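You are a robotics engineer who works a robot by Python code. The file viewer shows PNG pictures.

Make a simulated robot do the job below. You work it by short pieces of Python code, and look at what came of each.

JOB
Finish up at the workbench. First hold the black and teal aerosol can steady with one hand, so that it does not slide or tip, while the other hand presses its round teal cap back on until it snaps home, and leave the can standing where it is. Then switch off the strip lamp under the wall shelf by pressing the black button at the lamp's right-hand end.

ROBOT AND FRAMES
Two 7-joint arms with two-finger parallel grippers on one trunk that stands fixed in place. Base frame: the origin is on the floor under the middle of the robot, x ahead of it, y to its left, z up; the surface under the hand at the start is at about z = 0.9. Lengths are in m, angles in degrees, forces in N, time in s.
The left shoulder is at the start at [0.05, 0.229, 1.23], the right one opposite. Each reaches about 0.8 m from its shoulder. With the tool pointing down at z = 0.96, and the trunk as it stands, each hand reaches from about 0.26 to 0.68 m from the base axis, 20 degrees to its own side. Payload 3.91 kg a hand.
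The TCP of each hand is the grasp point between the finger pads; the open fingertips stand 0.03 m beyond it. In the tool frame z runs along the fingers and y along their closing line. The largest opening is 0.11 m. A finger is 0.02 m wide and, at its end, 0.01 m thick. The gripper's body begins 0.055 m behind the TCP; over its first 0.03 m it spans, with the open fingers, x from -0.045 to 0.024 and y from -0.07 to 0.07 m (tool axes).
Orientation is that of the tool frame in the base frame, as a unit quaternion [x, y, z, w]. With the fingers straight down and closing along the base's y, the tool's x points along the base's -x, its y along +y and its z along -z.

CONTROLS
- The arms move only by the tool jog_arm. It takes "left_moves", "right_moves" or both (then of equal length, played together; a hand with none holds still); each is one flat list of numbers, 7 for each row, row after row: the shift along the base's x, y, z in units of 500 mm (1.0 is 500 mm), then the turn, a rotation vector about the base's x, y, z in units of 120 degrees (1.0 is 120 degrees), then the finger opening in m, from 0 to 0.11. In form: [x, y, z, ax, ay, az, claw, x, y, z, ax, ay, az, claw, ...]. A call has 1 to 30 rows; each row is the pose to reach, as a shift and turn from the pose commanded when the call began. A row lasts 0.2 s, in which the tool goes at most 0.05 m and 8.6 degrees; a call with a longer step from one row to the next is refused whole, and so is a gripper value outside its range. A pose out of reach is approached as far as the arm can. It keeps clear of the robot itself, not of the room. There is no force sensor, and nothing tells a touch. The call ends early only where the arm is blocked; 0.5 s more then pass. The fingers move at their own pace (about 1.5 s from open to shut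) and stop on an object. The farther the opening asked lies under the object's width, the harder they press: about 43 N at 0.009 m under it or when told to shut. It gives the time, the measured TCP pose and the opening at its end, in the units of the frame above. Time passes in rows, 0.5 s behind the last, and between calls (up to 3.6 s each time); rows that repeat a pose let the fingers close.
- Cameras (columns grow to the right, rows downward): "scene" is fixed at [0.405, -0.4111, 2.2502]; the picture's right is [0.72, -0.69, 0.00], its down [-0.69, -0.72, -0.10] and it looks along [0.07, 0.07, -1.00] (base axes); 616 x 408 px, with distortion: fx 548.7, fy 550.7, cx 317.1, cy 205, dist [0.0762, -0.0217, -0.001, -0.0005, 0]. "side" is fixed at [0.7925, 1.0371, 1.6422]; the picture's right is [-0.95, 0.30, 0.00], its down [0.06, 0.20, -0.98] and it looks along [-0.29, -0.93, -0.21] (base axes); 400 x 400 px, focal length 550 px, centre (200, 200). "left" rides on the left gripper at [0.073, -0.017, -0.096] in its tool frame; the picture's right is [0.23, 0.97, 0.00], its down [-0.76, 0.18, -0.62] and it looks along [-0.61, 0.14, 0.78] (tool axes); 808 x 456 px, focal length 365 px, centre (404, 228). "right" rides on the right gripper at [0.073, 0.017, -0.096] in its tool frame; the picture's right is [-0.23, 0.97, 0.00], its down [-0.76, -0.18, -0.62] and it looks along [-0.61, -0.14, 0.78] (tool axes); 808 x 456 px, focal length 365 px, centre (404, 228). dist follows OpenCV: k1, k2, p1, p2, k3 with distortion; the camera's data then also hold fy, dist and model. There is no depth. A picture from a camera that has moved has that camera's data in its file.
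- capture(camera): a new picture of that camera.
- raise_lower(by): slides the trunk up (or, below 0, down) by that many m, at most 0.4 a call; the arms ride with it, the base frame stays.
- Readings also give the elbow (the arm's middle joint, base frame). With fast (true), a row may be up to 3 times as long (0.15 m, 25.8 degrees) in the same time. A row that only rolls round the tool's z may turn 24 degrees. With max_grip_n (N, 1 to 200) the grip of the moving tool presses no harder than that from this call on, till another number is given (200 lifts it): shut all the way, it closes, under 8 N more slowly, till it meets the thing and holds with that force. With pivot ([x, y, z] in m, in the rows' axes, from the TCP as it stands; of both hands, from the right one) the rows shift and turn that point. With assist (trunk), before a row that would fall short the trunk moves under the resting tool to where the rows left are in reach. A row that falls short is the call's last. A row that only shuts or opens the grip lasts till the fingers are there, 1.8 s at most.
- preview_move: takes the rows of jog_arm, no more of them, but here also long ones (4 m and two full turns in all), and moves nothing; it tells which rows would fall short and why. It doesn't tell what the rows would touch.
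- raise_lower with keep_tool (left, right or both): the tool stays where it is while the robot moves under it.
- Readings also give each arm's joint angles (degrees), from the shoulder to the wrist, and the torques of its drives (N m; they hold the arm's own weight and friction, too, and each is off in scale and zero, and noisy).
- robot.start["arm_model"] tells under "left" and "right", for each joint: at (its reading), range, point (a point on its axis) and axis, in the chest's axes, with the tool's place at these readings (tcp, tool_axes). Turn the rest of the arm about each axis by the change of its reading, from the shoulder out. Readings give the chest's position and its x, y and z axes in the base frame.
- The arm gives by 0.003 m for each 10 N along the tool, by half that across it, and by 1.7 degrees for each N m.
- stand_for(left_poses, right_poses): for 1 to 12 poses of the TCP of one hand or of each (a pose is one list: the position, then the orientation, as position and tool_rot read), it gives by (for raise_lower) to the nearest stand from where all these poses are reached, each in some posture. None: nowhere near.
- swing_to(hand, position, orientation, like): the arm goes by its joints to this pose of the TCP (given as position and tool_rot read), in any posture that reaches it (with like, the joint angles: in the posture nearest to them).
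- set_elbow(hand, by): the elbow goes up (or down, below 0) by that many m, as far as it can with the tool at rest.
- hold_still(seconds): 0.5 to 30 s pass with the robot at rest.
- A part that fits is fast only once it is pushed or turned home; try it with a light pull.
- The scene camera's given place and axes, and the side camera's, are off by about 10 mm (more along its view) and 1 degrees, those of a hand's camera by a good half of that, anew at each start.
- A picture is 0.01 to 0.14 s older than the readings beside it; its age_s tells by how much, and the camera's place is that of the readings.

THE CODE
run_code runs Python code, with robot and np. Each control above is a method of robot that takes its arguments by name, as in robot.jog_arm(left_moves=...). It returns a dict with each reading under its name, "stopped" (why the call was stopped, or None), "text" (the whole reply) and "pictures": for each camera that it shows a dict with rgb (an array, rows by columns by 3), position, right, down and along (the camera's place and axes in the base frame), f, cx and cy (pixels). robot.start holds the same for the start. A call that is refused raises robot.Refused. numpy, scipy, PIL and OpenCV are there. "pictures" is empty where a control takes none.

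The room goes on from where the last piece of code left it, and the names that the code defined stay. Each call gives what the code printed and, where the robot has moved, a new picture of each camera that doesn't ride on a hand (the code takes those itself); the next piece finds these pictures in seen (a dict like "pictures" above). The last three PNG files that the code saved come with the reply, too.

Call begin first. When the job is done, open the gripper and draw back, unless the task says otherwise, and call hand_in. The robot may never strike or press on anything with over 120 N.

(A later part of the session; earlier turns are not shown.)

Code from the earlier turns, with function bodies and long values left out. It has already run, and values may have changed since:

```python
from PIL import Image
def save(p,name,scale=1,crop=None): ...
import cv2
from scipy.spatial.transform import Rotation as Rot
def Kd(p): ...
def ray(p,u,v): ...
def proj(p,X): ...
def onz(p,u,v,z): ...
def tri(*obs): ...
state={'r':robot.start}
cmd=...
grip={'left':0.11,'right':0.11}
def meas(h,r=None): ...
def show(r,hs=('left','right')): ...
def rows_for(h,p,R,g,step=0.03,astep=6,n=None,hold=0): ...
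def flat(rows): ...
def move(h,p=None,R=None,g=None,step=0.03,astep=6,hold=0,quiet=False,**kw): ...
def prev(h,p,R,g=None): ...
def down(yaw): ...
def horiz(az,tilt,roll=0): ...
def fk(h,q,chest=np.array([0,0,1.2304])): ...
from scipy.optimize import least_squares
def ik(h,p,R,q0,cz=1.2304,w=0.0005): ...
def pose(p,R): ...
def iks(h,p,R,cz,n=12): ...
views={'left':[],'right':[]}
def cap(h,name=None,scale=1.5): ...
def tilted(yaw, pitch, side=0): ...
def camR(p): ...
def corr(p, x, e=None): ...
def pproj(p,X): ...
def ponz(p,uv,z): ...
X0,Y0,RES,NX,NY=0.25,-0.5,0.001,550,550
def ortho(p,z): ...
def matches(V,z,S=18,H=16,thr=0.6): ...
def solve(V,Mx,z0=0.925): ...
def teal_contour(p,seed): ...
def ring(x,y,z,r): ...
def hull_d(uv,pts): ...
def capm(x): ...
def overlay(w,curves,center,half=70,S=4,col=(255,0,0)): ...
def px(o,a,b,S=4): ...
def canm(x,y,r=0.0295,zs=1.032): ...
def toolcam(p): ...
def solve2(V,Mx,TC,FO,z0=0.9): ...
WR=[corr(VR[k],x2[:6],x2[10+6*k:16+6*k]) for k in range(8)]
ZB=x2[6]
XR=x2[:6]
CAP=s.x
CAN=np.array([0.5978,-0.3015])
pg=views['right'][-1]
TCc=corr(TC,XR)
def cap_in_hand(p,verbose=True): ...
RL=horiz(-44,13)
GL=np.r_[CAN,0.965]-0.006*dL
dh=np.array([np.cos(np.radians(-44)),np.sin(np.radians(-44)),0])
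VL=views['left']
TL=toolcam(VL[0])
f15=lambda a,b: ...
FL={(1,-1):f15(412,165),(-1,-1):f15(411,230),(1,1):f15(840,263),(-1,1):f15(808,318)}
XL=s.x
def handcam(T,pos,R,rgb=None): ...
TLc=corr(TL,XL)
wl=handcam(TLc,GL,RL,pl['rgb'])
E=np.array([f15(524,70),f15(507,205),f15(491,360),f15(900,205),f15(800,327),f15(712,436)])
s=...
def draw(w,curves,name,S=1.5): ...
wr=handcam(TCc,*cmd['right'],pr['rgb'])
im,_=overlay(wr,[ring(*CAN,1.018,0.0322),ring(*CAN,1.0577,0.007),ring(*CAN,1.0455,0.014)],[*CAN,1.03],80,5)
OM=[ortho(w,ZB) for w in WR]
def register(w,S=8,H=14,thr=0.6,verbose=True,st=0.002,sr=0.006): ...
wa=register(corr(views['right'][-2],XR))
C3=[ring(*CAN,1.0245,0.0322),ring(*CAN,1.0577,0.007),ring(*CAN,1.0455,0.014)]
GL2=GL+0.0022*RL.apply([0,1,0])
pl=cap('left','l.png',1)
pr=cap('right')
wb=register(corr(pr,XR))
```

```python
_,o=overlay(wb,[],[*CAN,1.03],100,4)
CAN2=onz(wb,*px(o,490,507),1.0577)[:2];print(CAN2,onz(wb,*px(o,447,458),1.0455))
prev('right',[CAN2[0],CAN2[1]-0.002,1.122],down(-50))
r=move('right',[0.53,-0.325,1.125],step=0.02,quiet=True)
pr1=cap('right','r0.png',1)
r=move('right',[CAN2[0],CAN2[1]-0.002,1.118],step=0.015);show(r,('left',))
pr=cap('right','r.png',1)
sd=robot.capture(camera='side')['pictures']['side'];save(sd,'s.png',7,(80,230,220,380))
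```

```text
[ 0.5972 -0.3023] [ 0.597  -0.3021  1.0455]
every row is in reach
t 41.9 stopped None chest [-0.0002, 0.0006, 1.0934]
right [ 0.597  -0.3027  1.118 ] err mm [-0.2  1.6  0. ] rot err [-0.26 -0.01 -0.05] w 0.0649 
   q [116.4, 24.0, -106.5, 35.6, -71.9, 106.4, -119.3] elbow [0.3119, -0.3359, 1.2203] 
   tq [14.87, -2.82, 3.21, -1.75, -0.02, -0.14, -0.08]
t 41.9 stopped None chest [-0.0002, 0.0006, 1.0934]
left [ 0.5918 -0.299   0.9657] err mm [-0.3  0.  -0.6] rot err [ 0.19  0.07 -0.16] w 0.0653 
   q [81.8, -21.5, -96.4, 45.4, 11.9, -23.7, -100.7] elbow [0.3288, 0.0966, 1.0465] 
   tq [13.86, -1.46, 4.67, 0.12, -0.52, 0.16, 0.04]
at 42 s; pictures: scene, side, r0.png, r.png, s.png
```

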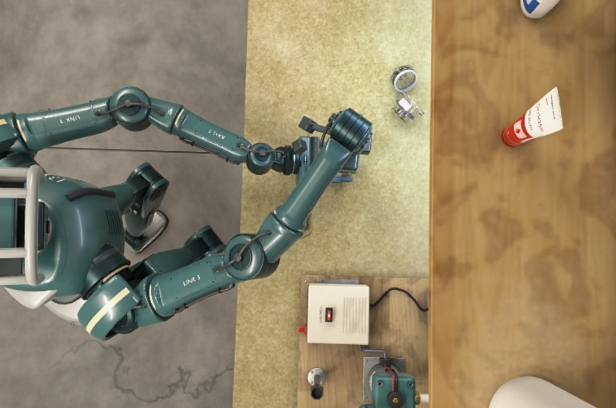

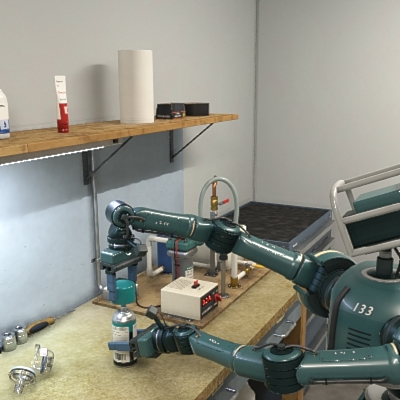

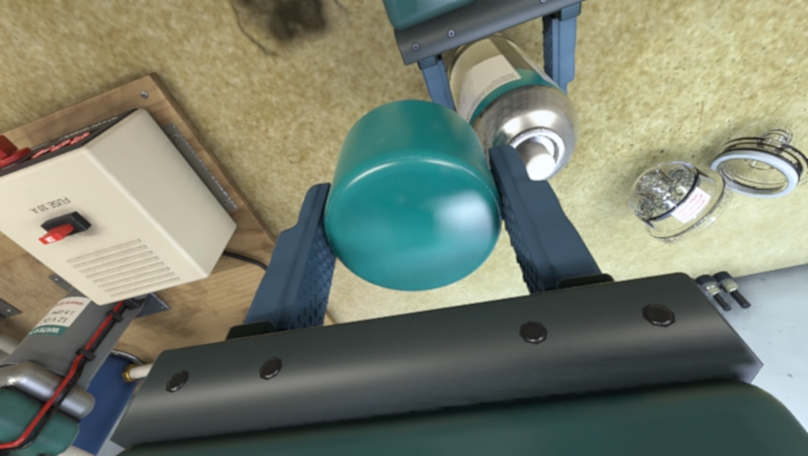

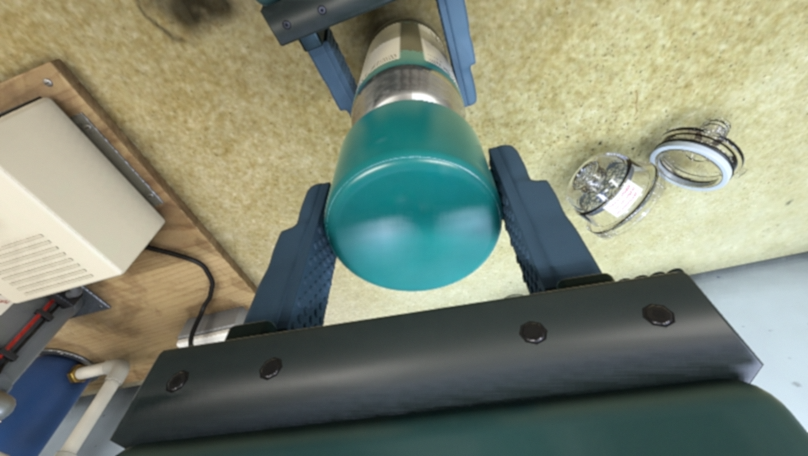

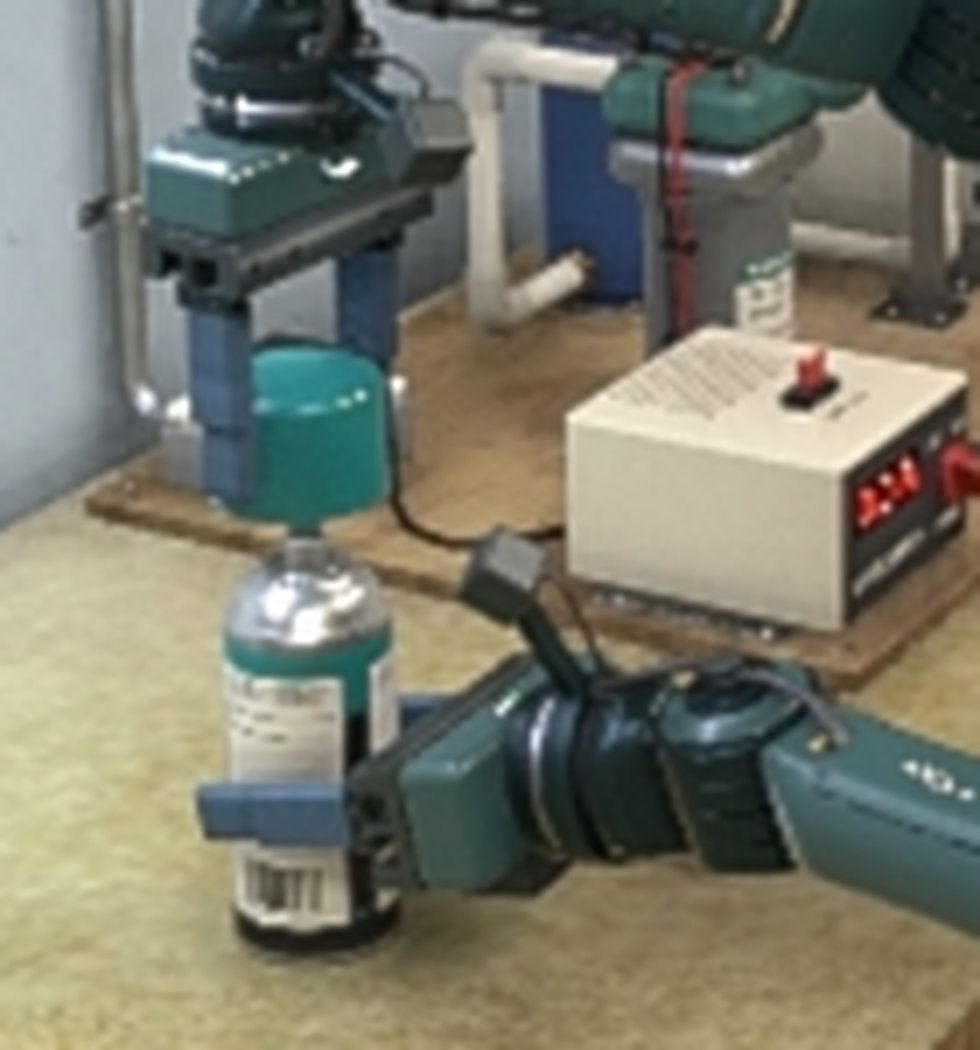

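```python
def tool_from_cam(w,T=None):
    T=T or TCc
    Rm=camR(w)@camR(T).T
    return w['position']-Rm@T['position'],Rot.from_matrix(Rm)
wb=register(corr(pr,XR))
tp,tR=tool_from_cam(wb);print('tool in map',tp,np.degrees((tR*down(-50).inv()).as_rotvec()))
c=tp+tR.apply([-0.0005,0,0.0416]);print('cap bottom',c,'off mm',(c[:2]-CAN2)*1000)
wg=register(corr(pg,XR));tpg,tRg=tool_from_cam(wg);print('at grasp',tpg,np.degrees((tRg*down(-50).inv()).as_rotvec()),'cap bottom in tool',tRg.inv().apply(np.r_[CAP[:2],ZB]-tpg))
im,_=overlay(wb,[ring(*CAN2,1.0245,0.0325),ring(*CAN2,0.9,0.0325),ring(*c,0.0325)],[*CAN,1.06],110,4);Image.fromarray(im).save('a.png')
```

```text
439 dpos mm [-1.1266  0.9146  1.7502] drot [ 0.0483 -0.036  -0.1376] med 0.04230050750979331
436 dpos mm [ 0.1524 -0.1583  0.0295] drot [ 0.0266  0.0248 -0.0065] med 0.03533621638648299
tool in map [ 0.597  -0.3019  1.1185] [-0.1524 -0.056  -0.0138]
cap bottom [ 0.5973 -0.3024  1.0769] off mm [ 0.1526 -0.1262]
259 dpos mm [0.4756 1.1706 1.2493] drot [ 0.066   0.0151 -0.0484] med 0.08220166621268277
271 dpos mm [0.0372 0.0122 0.0123] drot [ 0.0014  0.0073 -0.0052] med 0.07227541550635408
at grasp [ 0.4246 -0.3098  0.9419] [-0.1292 -0.0714 -0.011 ] cap bottom in tool [-0.0013 -0.0006  0.0431]
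at 42 s; pictures: a.png
```

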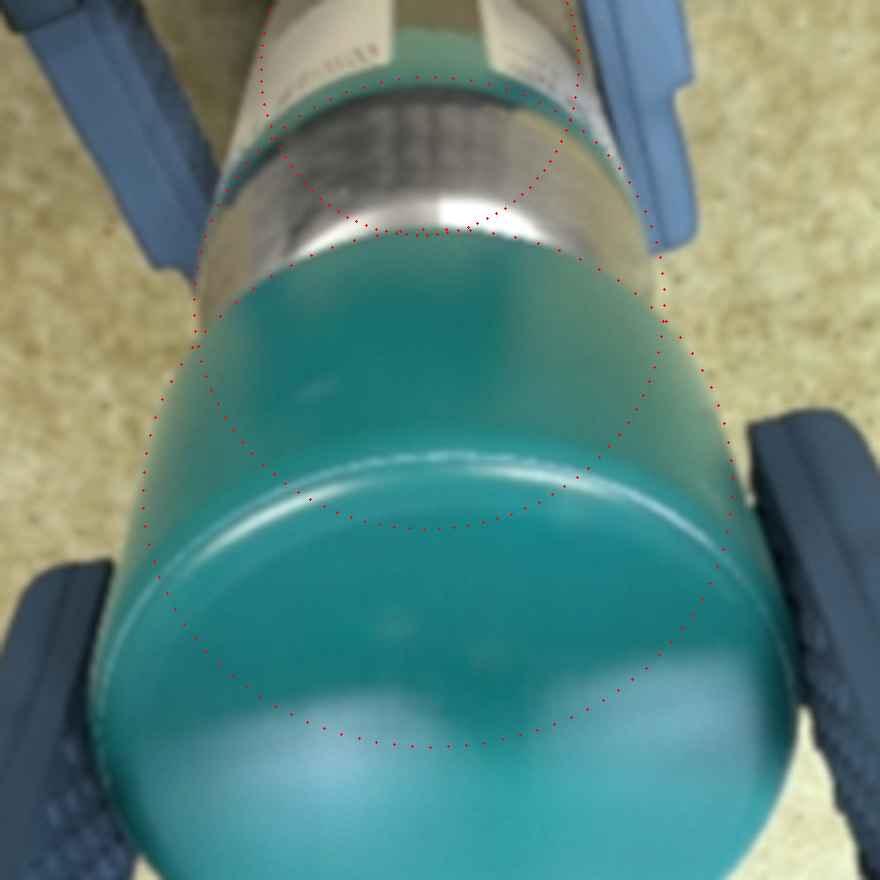

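```python
XY=cmd['right'][0][:2]+0.0006*down(-50).apply([1,0,0])[:2]
def side_crop(name,box=(95,285,160,345),S=12):
    sd=robot.capture(camera='side')['pictures']['side'];save(sd,name,S,box);return sd
def look(tag=''):
    global pl,pr,sd
    pl=cap('left');pr=cap('right');sd=robot.capture(camera='side')['pictures']['side']
    a=Image.fromarray(pl['rgb']).crop((280,0,700,228)).resize((1050,570),Image.LANCZOS)
    b=Image.fromarray(pr['rgb']).crop((290,20,540,305)).resize((500,570),Image.LANCZOS)
    c=Image.fromarray(sd['rgb']).crop((98,285,148,370)).resize((335,570),Image.LANCZOS)
    Image.fromarray(np.hstack([np.array(k) for k in (a,b,c)])).save('look%s.png'%tag)
r=move('right',[*XY,1.081],step=0.006)
look()
wb=register(corr(pr,XR));tp,tR=tool_from_cam(wb);c=tp+tR.apply([-0.001,0,0.043]);print('cap bottom',c,'off mm',(c[:2]-CAN2)*1000)
```

```text
t 43.5 stopped None chest [-0.0002, 0.0007, 1.0934]
right [ 0.5976 -0.3043  1.0821] err mm [ 0.8 -0.5  1.1] rot err [-0.26 -0.01 -0.05] w 0.0649 
   q [114.2, 28.3, -106.3, 44.3, -72.2, 102.0, -115.1] elbow [0.3102, -0.3628, 1.2019] 
   tq [14.56, -2.31, 4.18, -1.46, 0.0, -0.14, -0.01]
419 dpos mm [-0.4475  0.6721  1.1452] drot [ 0.0134  0.0986 -0.0343] med 0.04438972926816121
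422 dpos mm [-0.0954  0.1733 -0.08  ] drot [-0.0339 -0.0154  0.0048] med 0.036071680271291484
cap bottom [ 0.5971 -0.3024  1.0395] off mm [-0.1122 -0.1225]
at 44 s; pictures: scene, side, look.png
```

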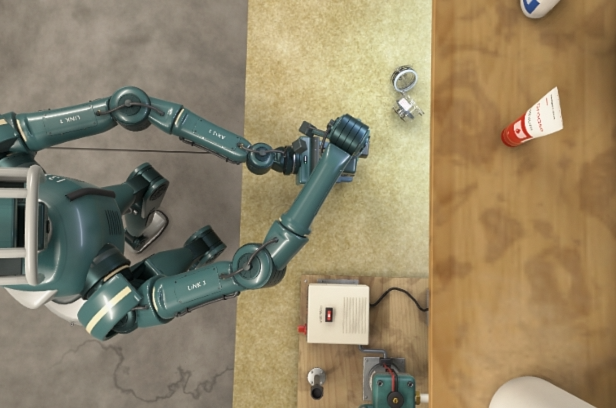

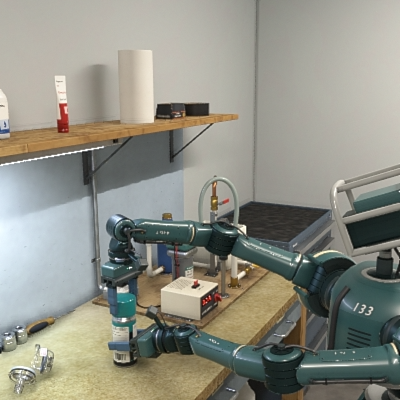

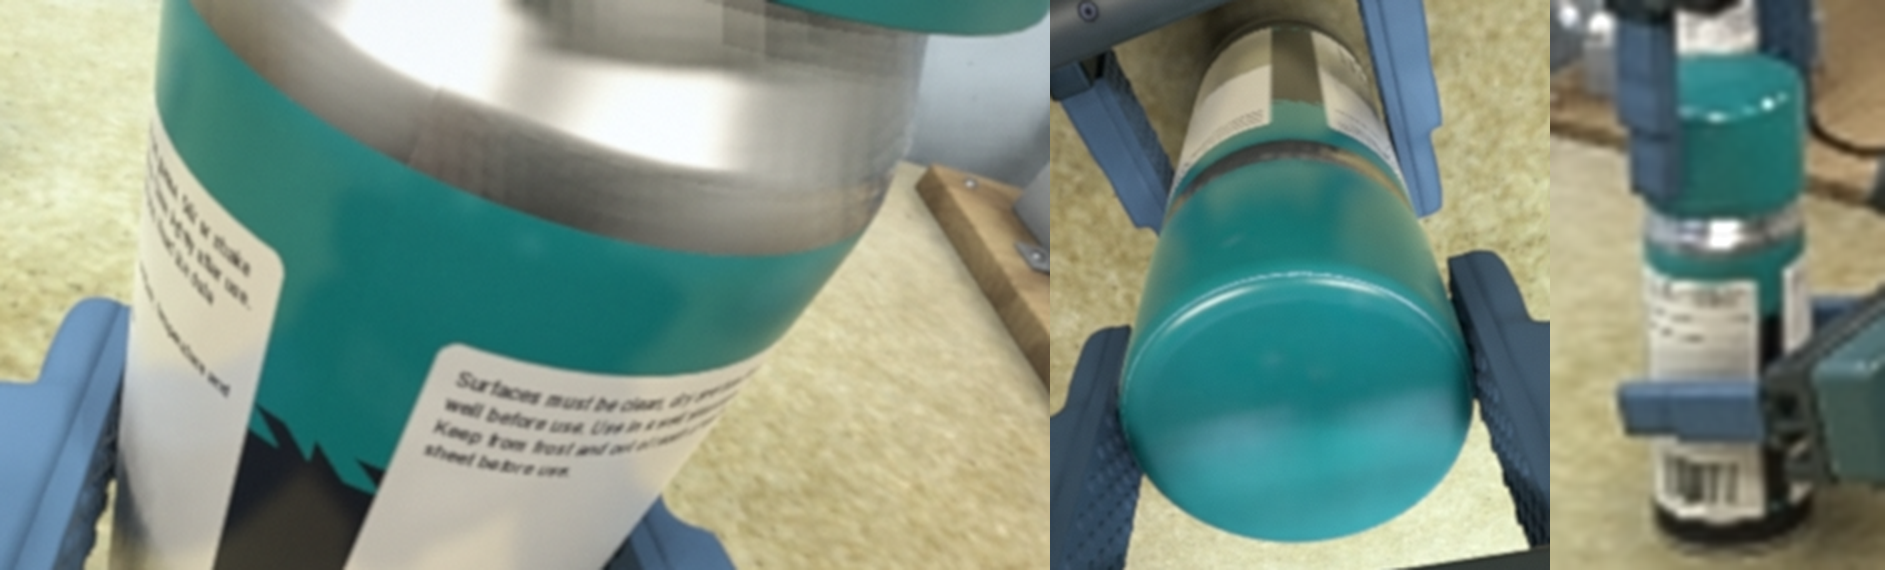

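```python
r=move('right',max_grip_n=40,hold=1,quiet=True)
def stepdown(z,tag=''):
    r=move('right',[*XY,z],step=0.002,quiet=True)
    look(tag)
    wb=register(corr(pr,XR),verbose=False);tp,tR=tool_from_cam(wb)
    print('cmd z',z,'read',r['right_position'],'map',tp,'w',r['right_grip_width'],'tq',r['right_joint torques'],'L',r['left_position'],r['left_joint torques'][:4])
for i,z in enumerate((1.075,1.071,1.067)): stepdown(z,str(i))
```

```text
cmd z 1.075 read [0.5967, -0.3023, 1.0762] map [ 0.5963 -0.3016  1.0761] w 0.0646 tq [14.76, -2.12, 4.13, -1.52, -0.02, -0.11, -0.02] L [0.5918, -0.299, 0.9657] [14.08, -1.7, 4.47, -0.15]
cmd z 1.071 read [0.5974, -0.3026, 1.0723] map [ 0.5964 -0.3013  1.0723] w 0.0646 tq [14.88, -2.18, 4.28, -1.51, 0.0, -0.09, -0.03] L [0.5918, -0.299, 0.9657] [14.01, -1.45, 4.64, 0.1]
!!! time_s: 46.3
left_position: [0.5917, -0.299, 0.9657]
left_tool_rot: [0.725, -0.294, 0.577, 0.233]
left_grip_width: 0.0653
left_joint angles: [81.8, -21.6, -96.4, 45.3, 11.8, -23.6, -100.7]
left_joint torques: [14.27, -1.61, 4.86, 0.26, -0.56, 0.23, 0.04]
left_elbow: [0.3288, 0.0966, 1.0465]
right_position: [0.5967, -0.303, 1.071]
right_tool_rot: [0.423, 0.906, -0.002, 0.002]
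right_grip_width: 0.0646
right_joint angles: [113.4, 29.4, -106.3, 46.4, -72.5, 100.6, -114.2]
right_joint torques: [11.78, -2.07, 3.28, -0.56, 0.21, -0.08, 0.0]
right_elbow: [0.3069, -0.3655, 1.1989]
right joints allow a turn about the tool's z of: [290.0, -50.0]
trunk travel left (down, up): [-0.31, 0.193]
chest position: [-0.0004, 0.0008, 1.0935]
chest axes: [[1.0, 0.0, 0.0003], [0.0, 1.0, -0.0001], [-0.0003, 0.0001, 1.0]]
cmd z 1.067 read [0.5967, -0.303, 1.071] map [ 0.5963 -0.3014  1.0711] w 0.0646 tq [11.78, -2.07, 3.28, -0.56, 0.21, -0.08, 0.0] L [0.5917, -0.299, 0.9657] [14.27, -1.61, 4.86, 0.26]
at 46 s; pictures: scene, side, look0.png, look1.png, look2.png
```

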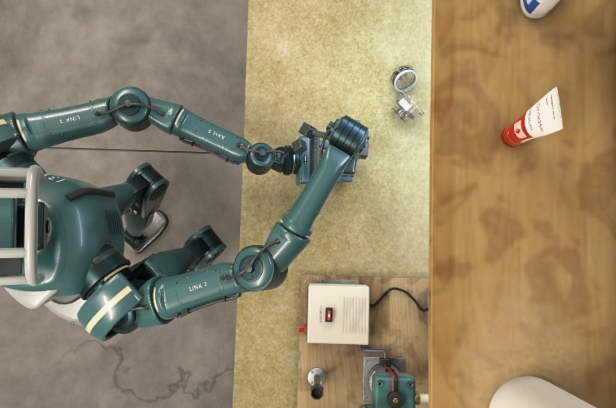

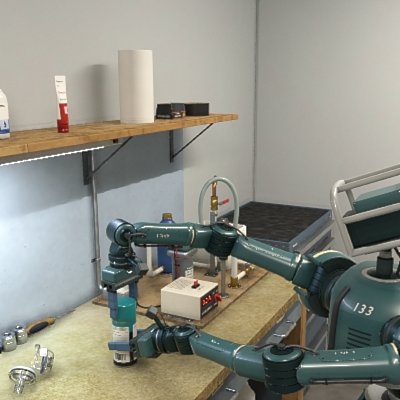

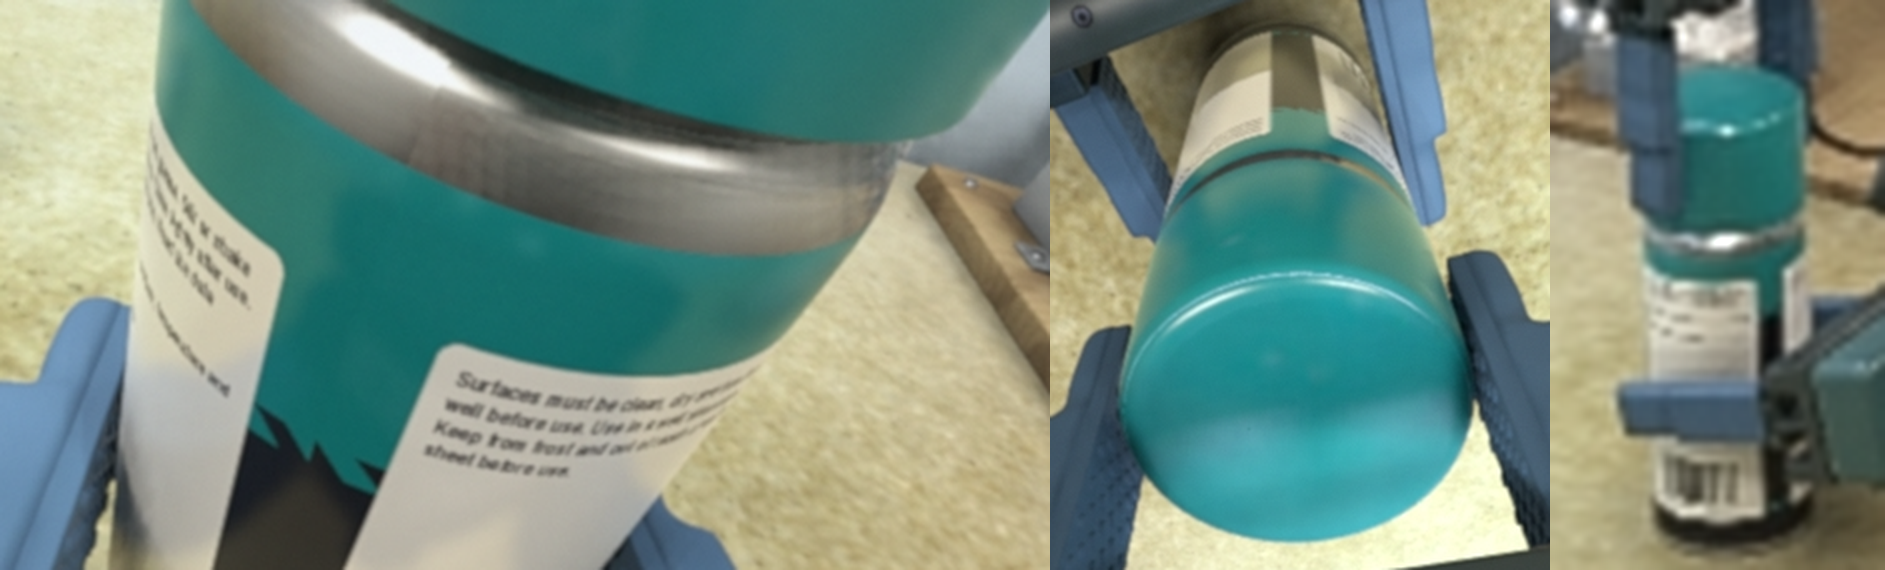

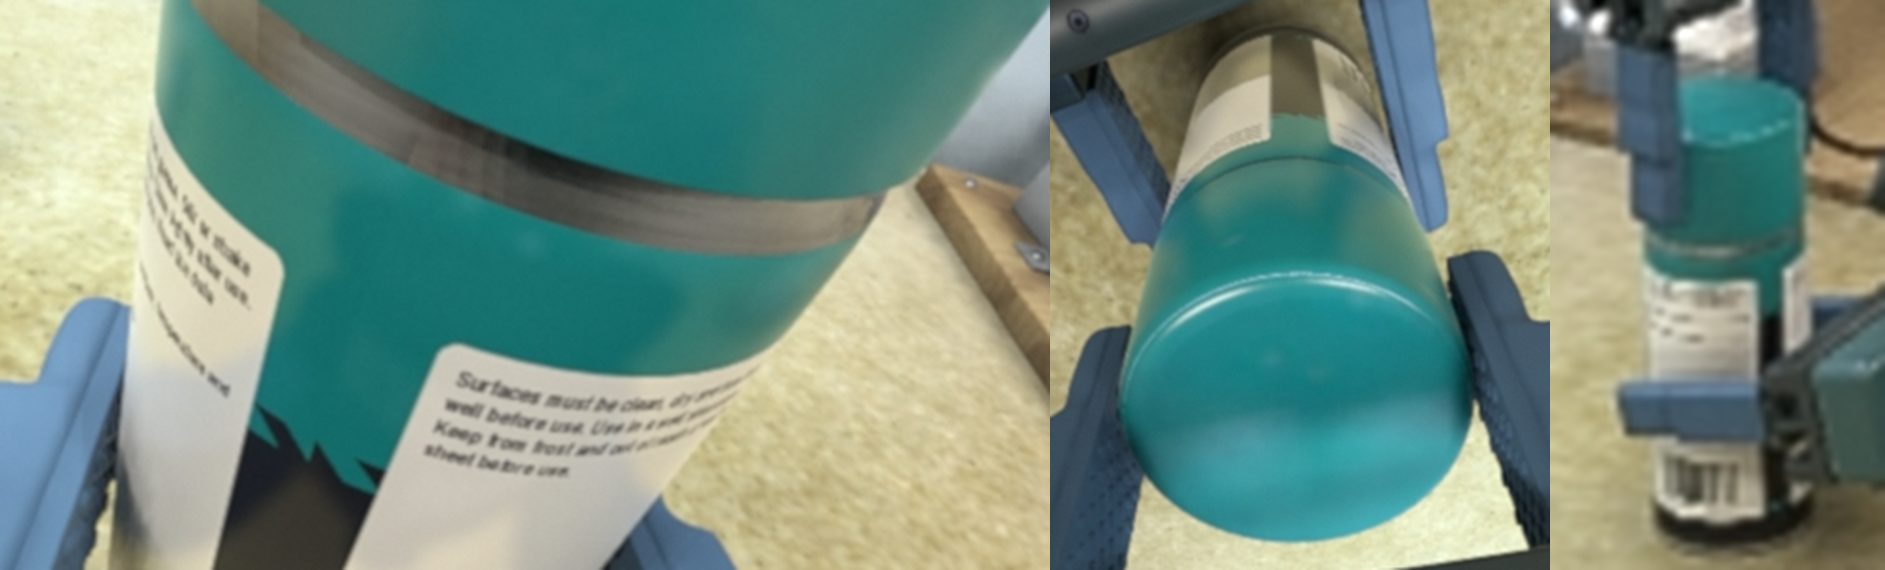

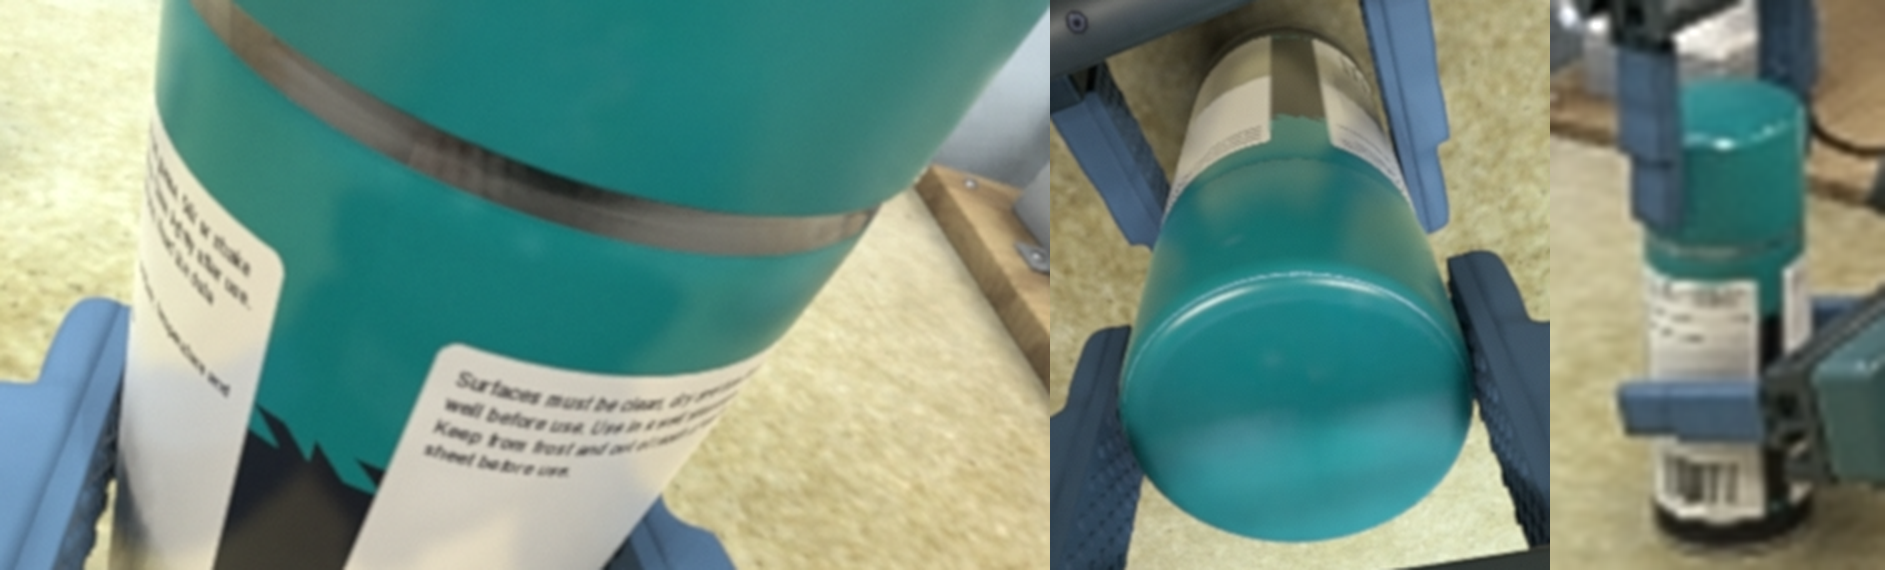

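```python
def stepdown(z,tag=''):
    p0,R=cmd['right'];p=np.array([*XY,z])
    r=robot.jog_arm(right_moves=flat(rows_for('right',p,R,grip['right'],0.0015)));state['r']=r;cmd['right']=[p,R]
    look(tag)
    wb=register(corr(pr,XR),verbose=False);tp,tR=tool_from_cam(wb)
    print('cmd z',z,r['stopped'],'read',r['right_position'],'map',tp,'w',r['right_grip_width'],'tq',r['right_joint torques'],'L',r['left_position'],r['left_joint torques'][:4])
    return r,tp
for i,z in enumerate((1.064,1.061,1.058)):
    r,tp=stepdown(z,str(i))
    if r['stopped'] or tp[2]<1.0688: break
```

```text
cmd z 1.064 None read [0.5963, -0.3029, 1.071] map [ 0.5959 -0.3012  1.0711] w 0.0646 tq [9.24, -3.11, 2.21, -0.59, 0.35, 0.09, -0.04] L [0.5916, -0.299, 0.9658] [15.33, -1.62, 4.57, 0.72]
cmd z 1.061 None read [0.5962, -0.3029, 1.071] map [ 0.5957 -0.3012  1.0711] w 0.0646 tq [6.22, -2.48, 1.11, -0.54, 0.17, -0.01, -0.08] L [0.5915, -0.2989, 0.9658] [15.53, -2.51, 4.84, 0.26]
cmd z 1.058 None read [0.5952, -0.3024, 1.0708] map [ 0.5957 -0.3013  1.0711] w 0.0646 tq [3.59, -1.96, 0.06, 0.78, 0.41, -0.12, 0.02] L [0.5915, -0.2989, 0.9658] [15.61, -2.78, 5.75, 0.27]
at 48 s; pictures: scene, side, look0.png, look1.png, look2.png
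```

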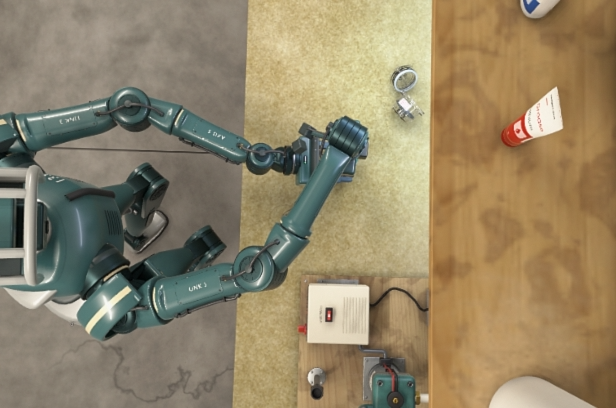

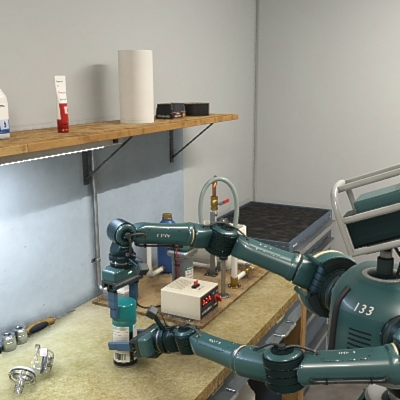

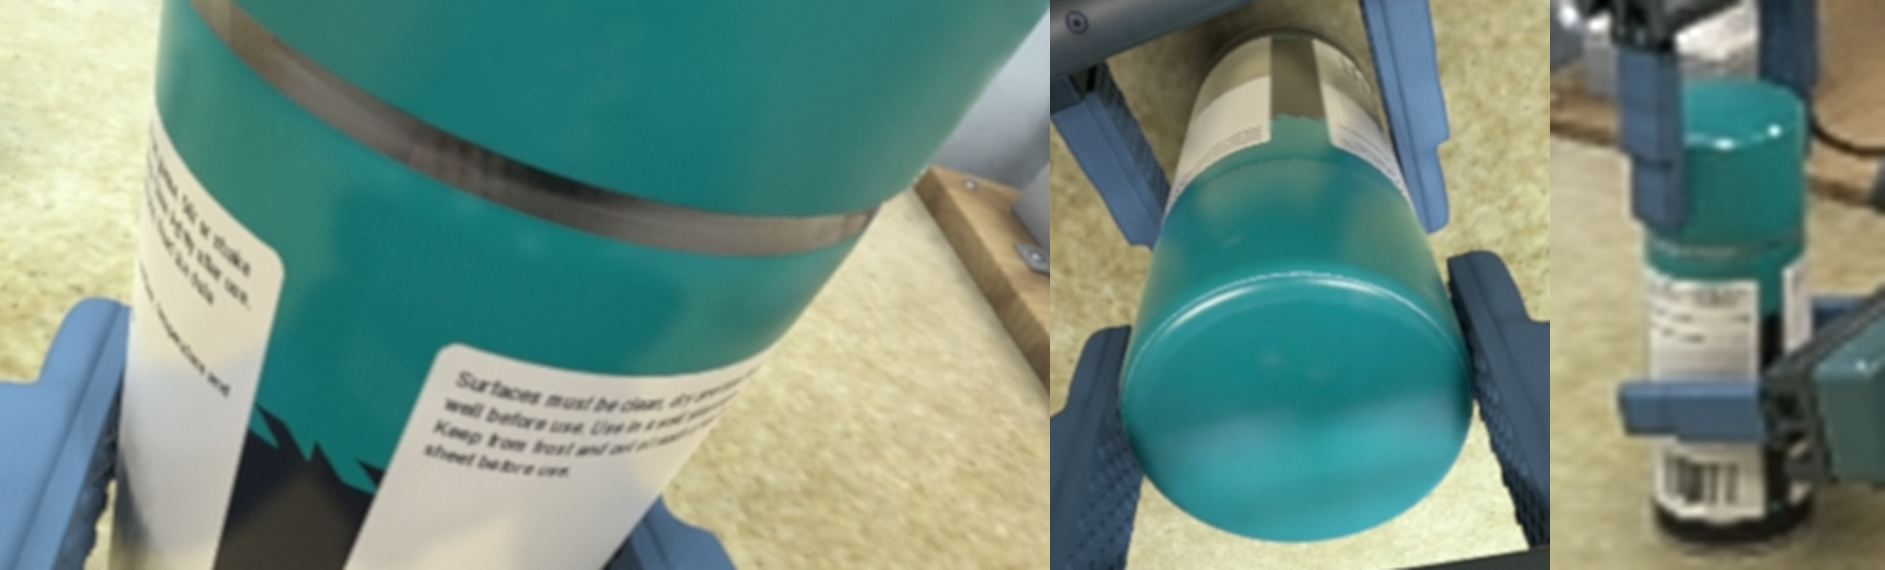

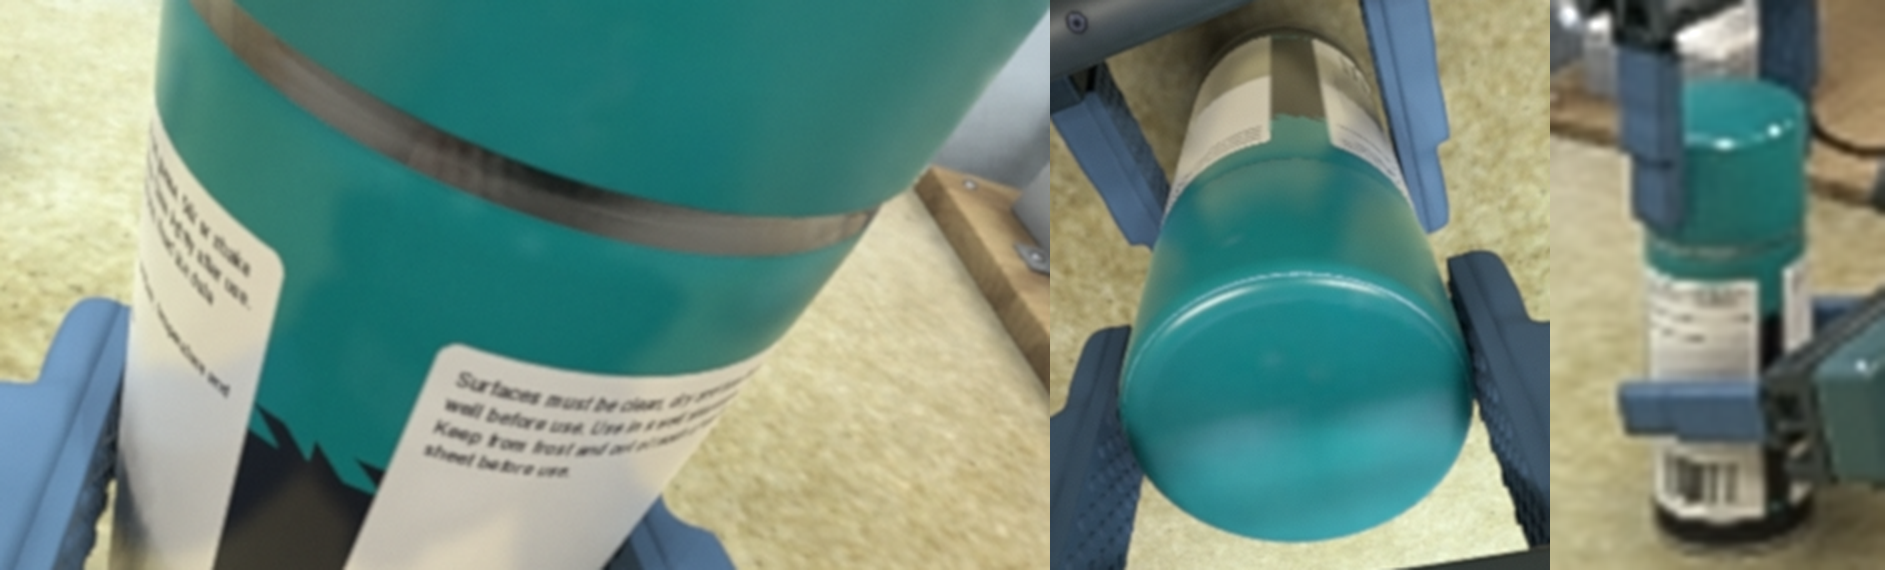

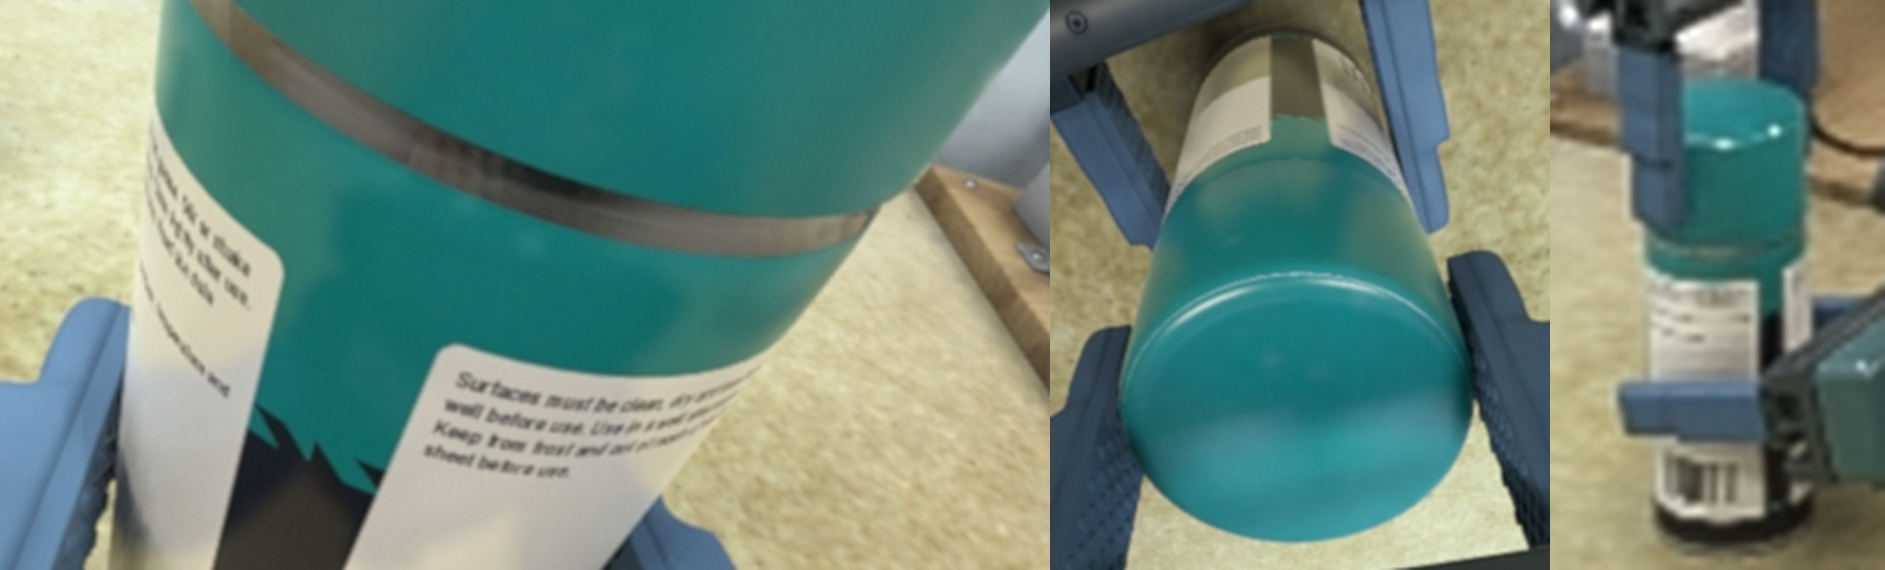

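```python
for i,z in enumerate((1.054,1.050,1.046)):
    r,tp=stepdown(z,str(i))
    if r['stopped'] or tp[2]<1.0695: break
```

```text
cmd z 1.054 None read [0.5948, -0.3023, 1.0708] map [ 0.5953 -0.3012  1.0711] w 0.0647 tq [-0.33, -1.74, -1.46, 1.69, 0.36, 0.1, 0.03] L [0.5913, -0.2988, 0.9658] [15.62, -2.67, 5.68, 0.24]
cmd z 1.05 None read [0.5957, -0.3017, 1.0701] map [ 0.5954 -0.3008  1.0703] w 0.0647 tq [-3.2, -2.06, -2.82, 1.94, 0.52, 0.2, -0.11] L [0.5913, -0.2987, 0.9658] [16.29, -2.95, 5.46, 0.74]
cmd z 1.046 None read [0.5969, -0.3024, 1.0646] map [ 0.5954 -0.3007  1.0657] w 0.0648 tq [-2.61, -1.58, -2.17, 1.94, 0.56, -0.17, -0.21] L [0.5932, -0.2991, 0.9655] [16.22, -3.09, 6.08, 0.55]
at 51 s; pictures: scene, side, look0.png, look1.png, look2.png
```

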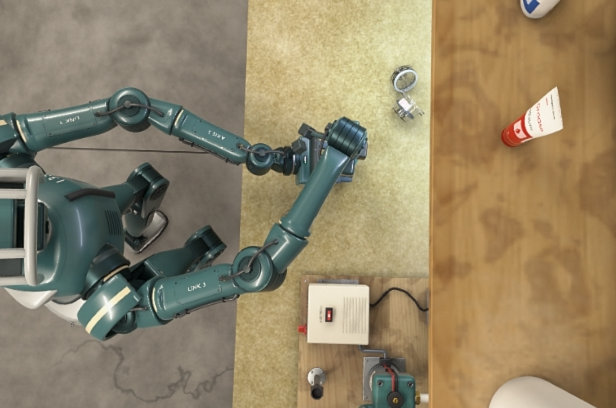

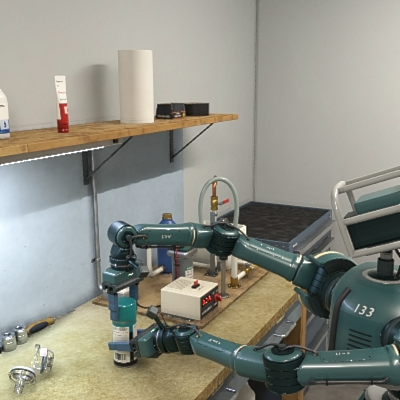

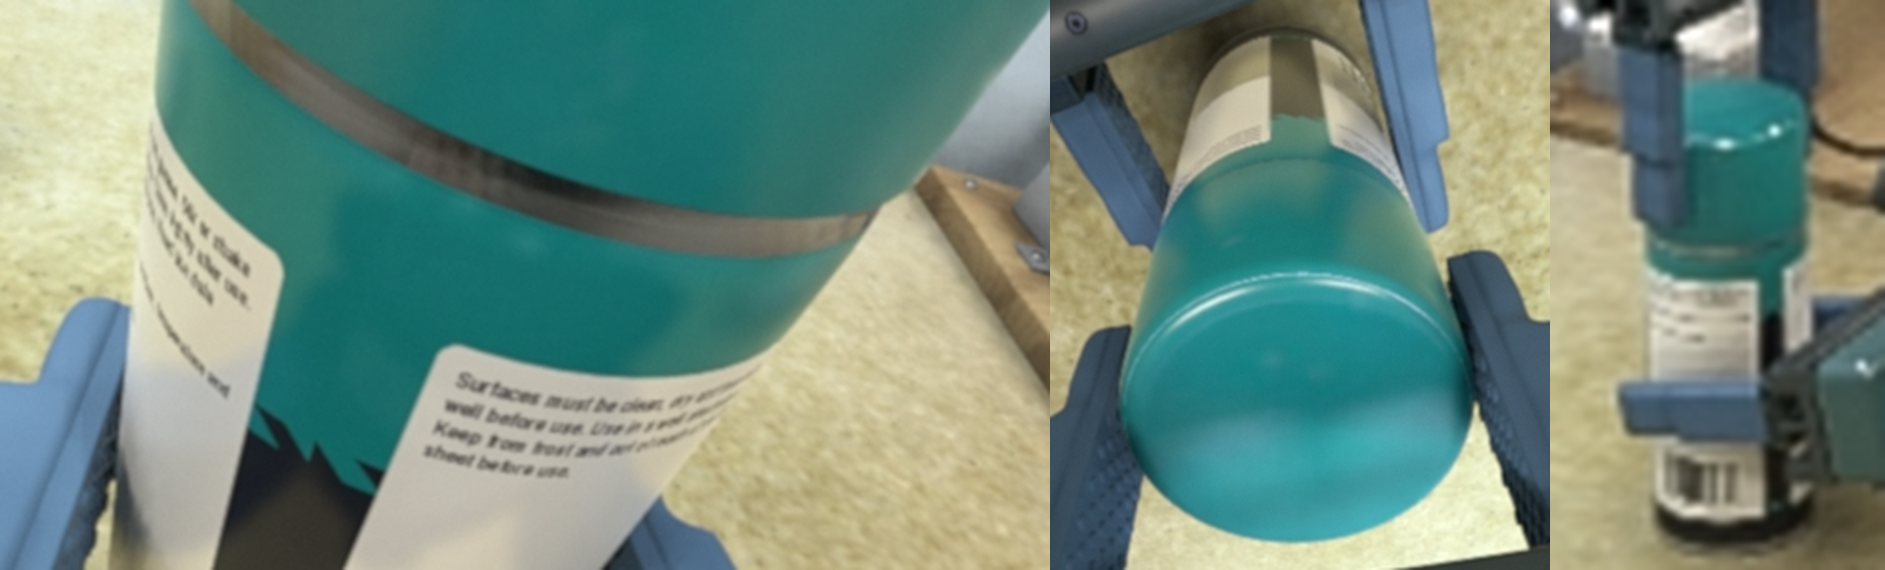

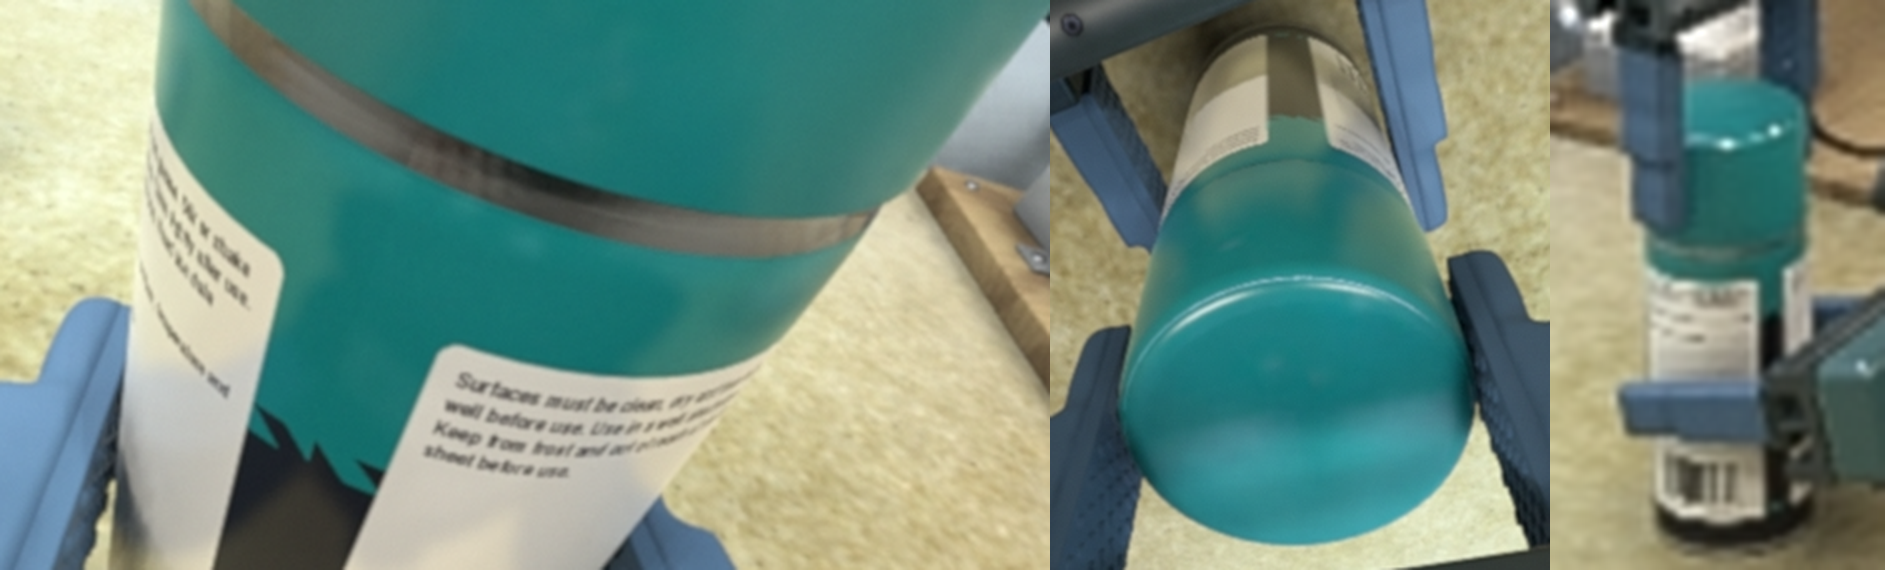

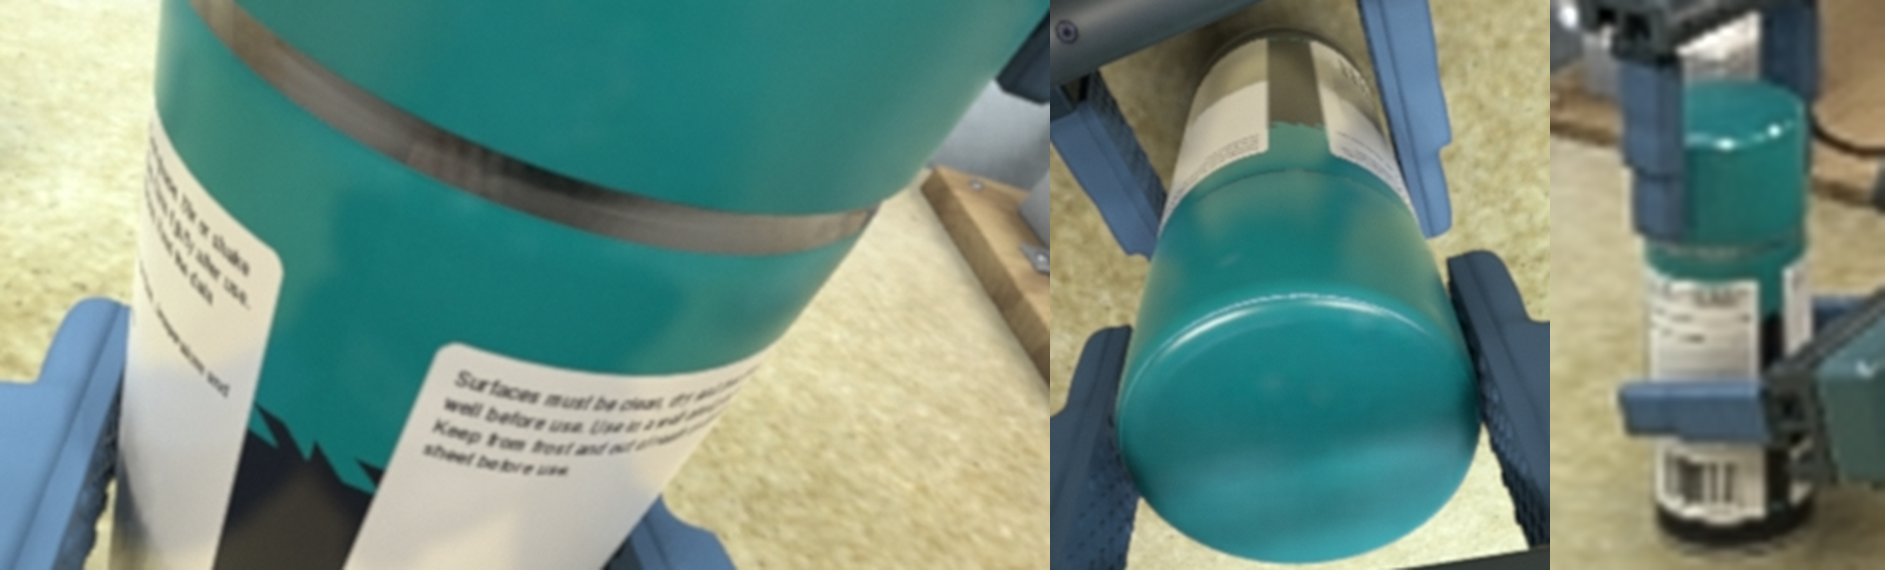

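```python
r,tp=stepdown(1.0645,'0')
r,tp=stepdown(1.068,'1')
```

```text
cmd z 1.0645 None read [0.5972, -0.3027, 1.0662] map [ 0.5963 -0.3015  1.0664] w 0.0648 tq [13.85, -2.74, 3.81, -2.01, 0.0, 0.07, -0.2] L [0.5935, -0.2993, 0.9657] [15.67, -2.72, 4.84, 0.01]
cmd z 1.068 None read [0.5977, -0.3031, 1.0667] map [ 0.5968 -0.3019  1.0669] w 0.0648 tq [17.41, -3.02, 5.36, -2.44, 0.05, 0.06, -0.21] L [0.5912, -0.2992, 0.966] [13.36, -1.92, 3.6, -0.19]
at 55 s; pictures: scene, side, look0.png, look1.png
```

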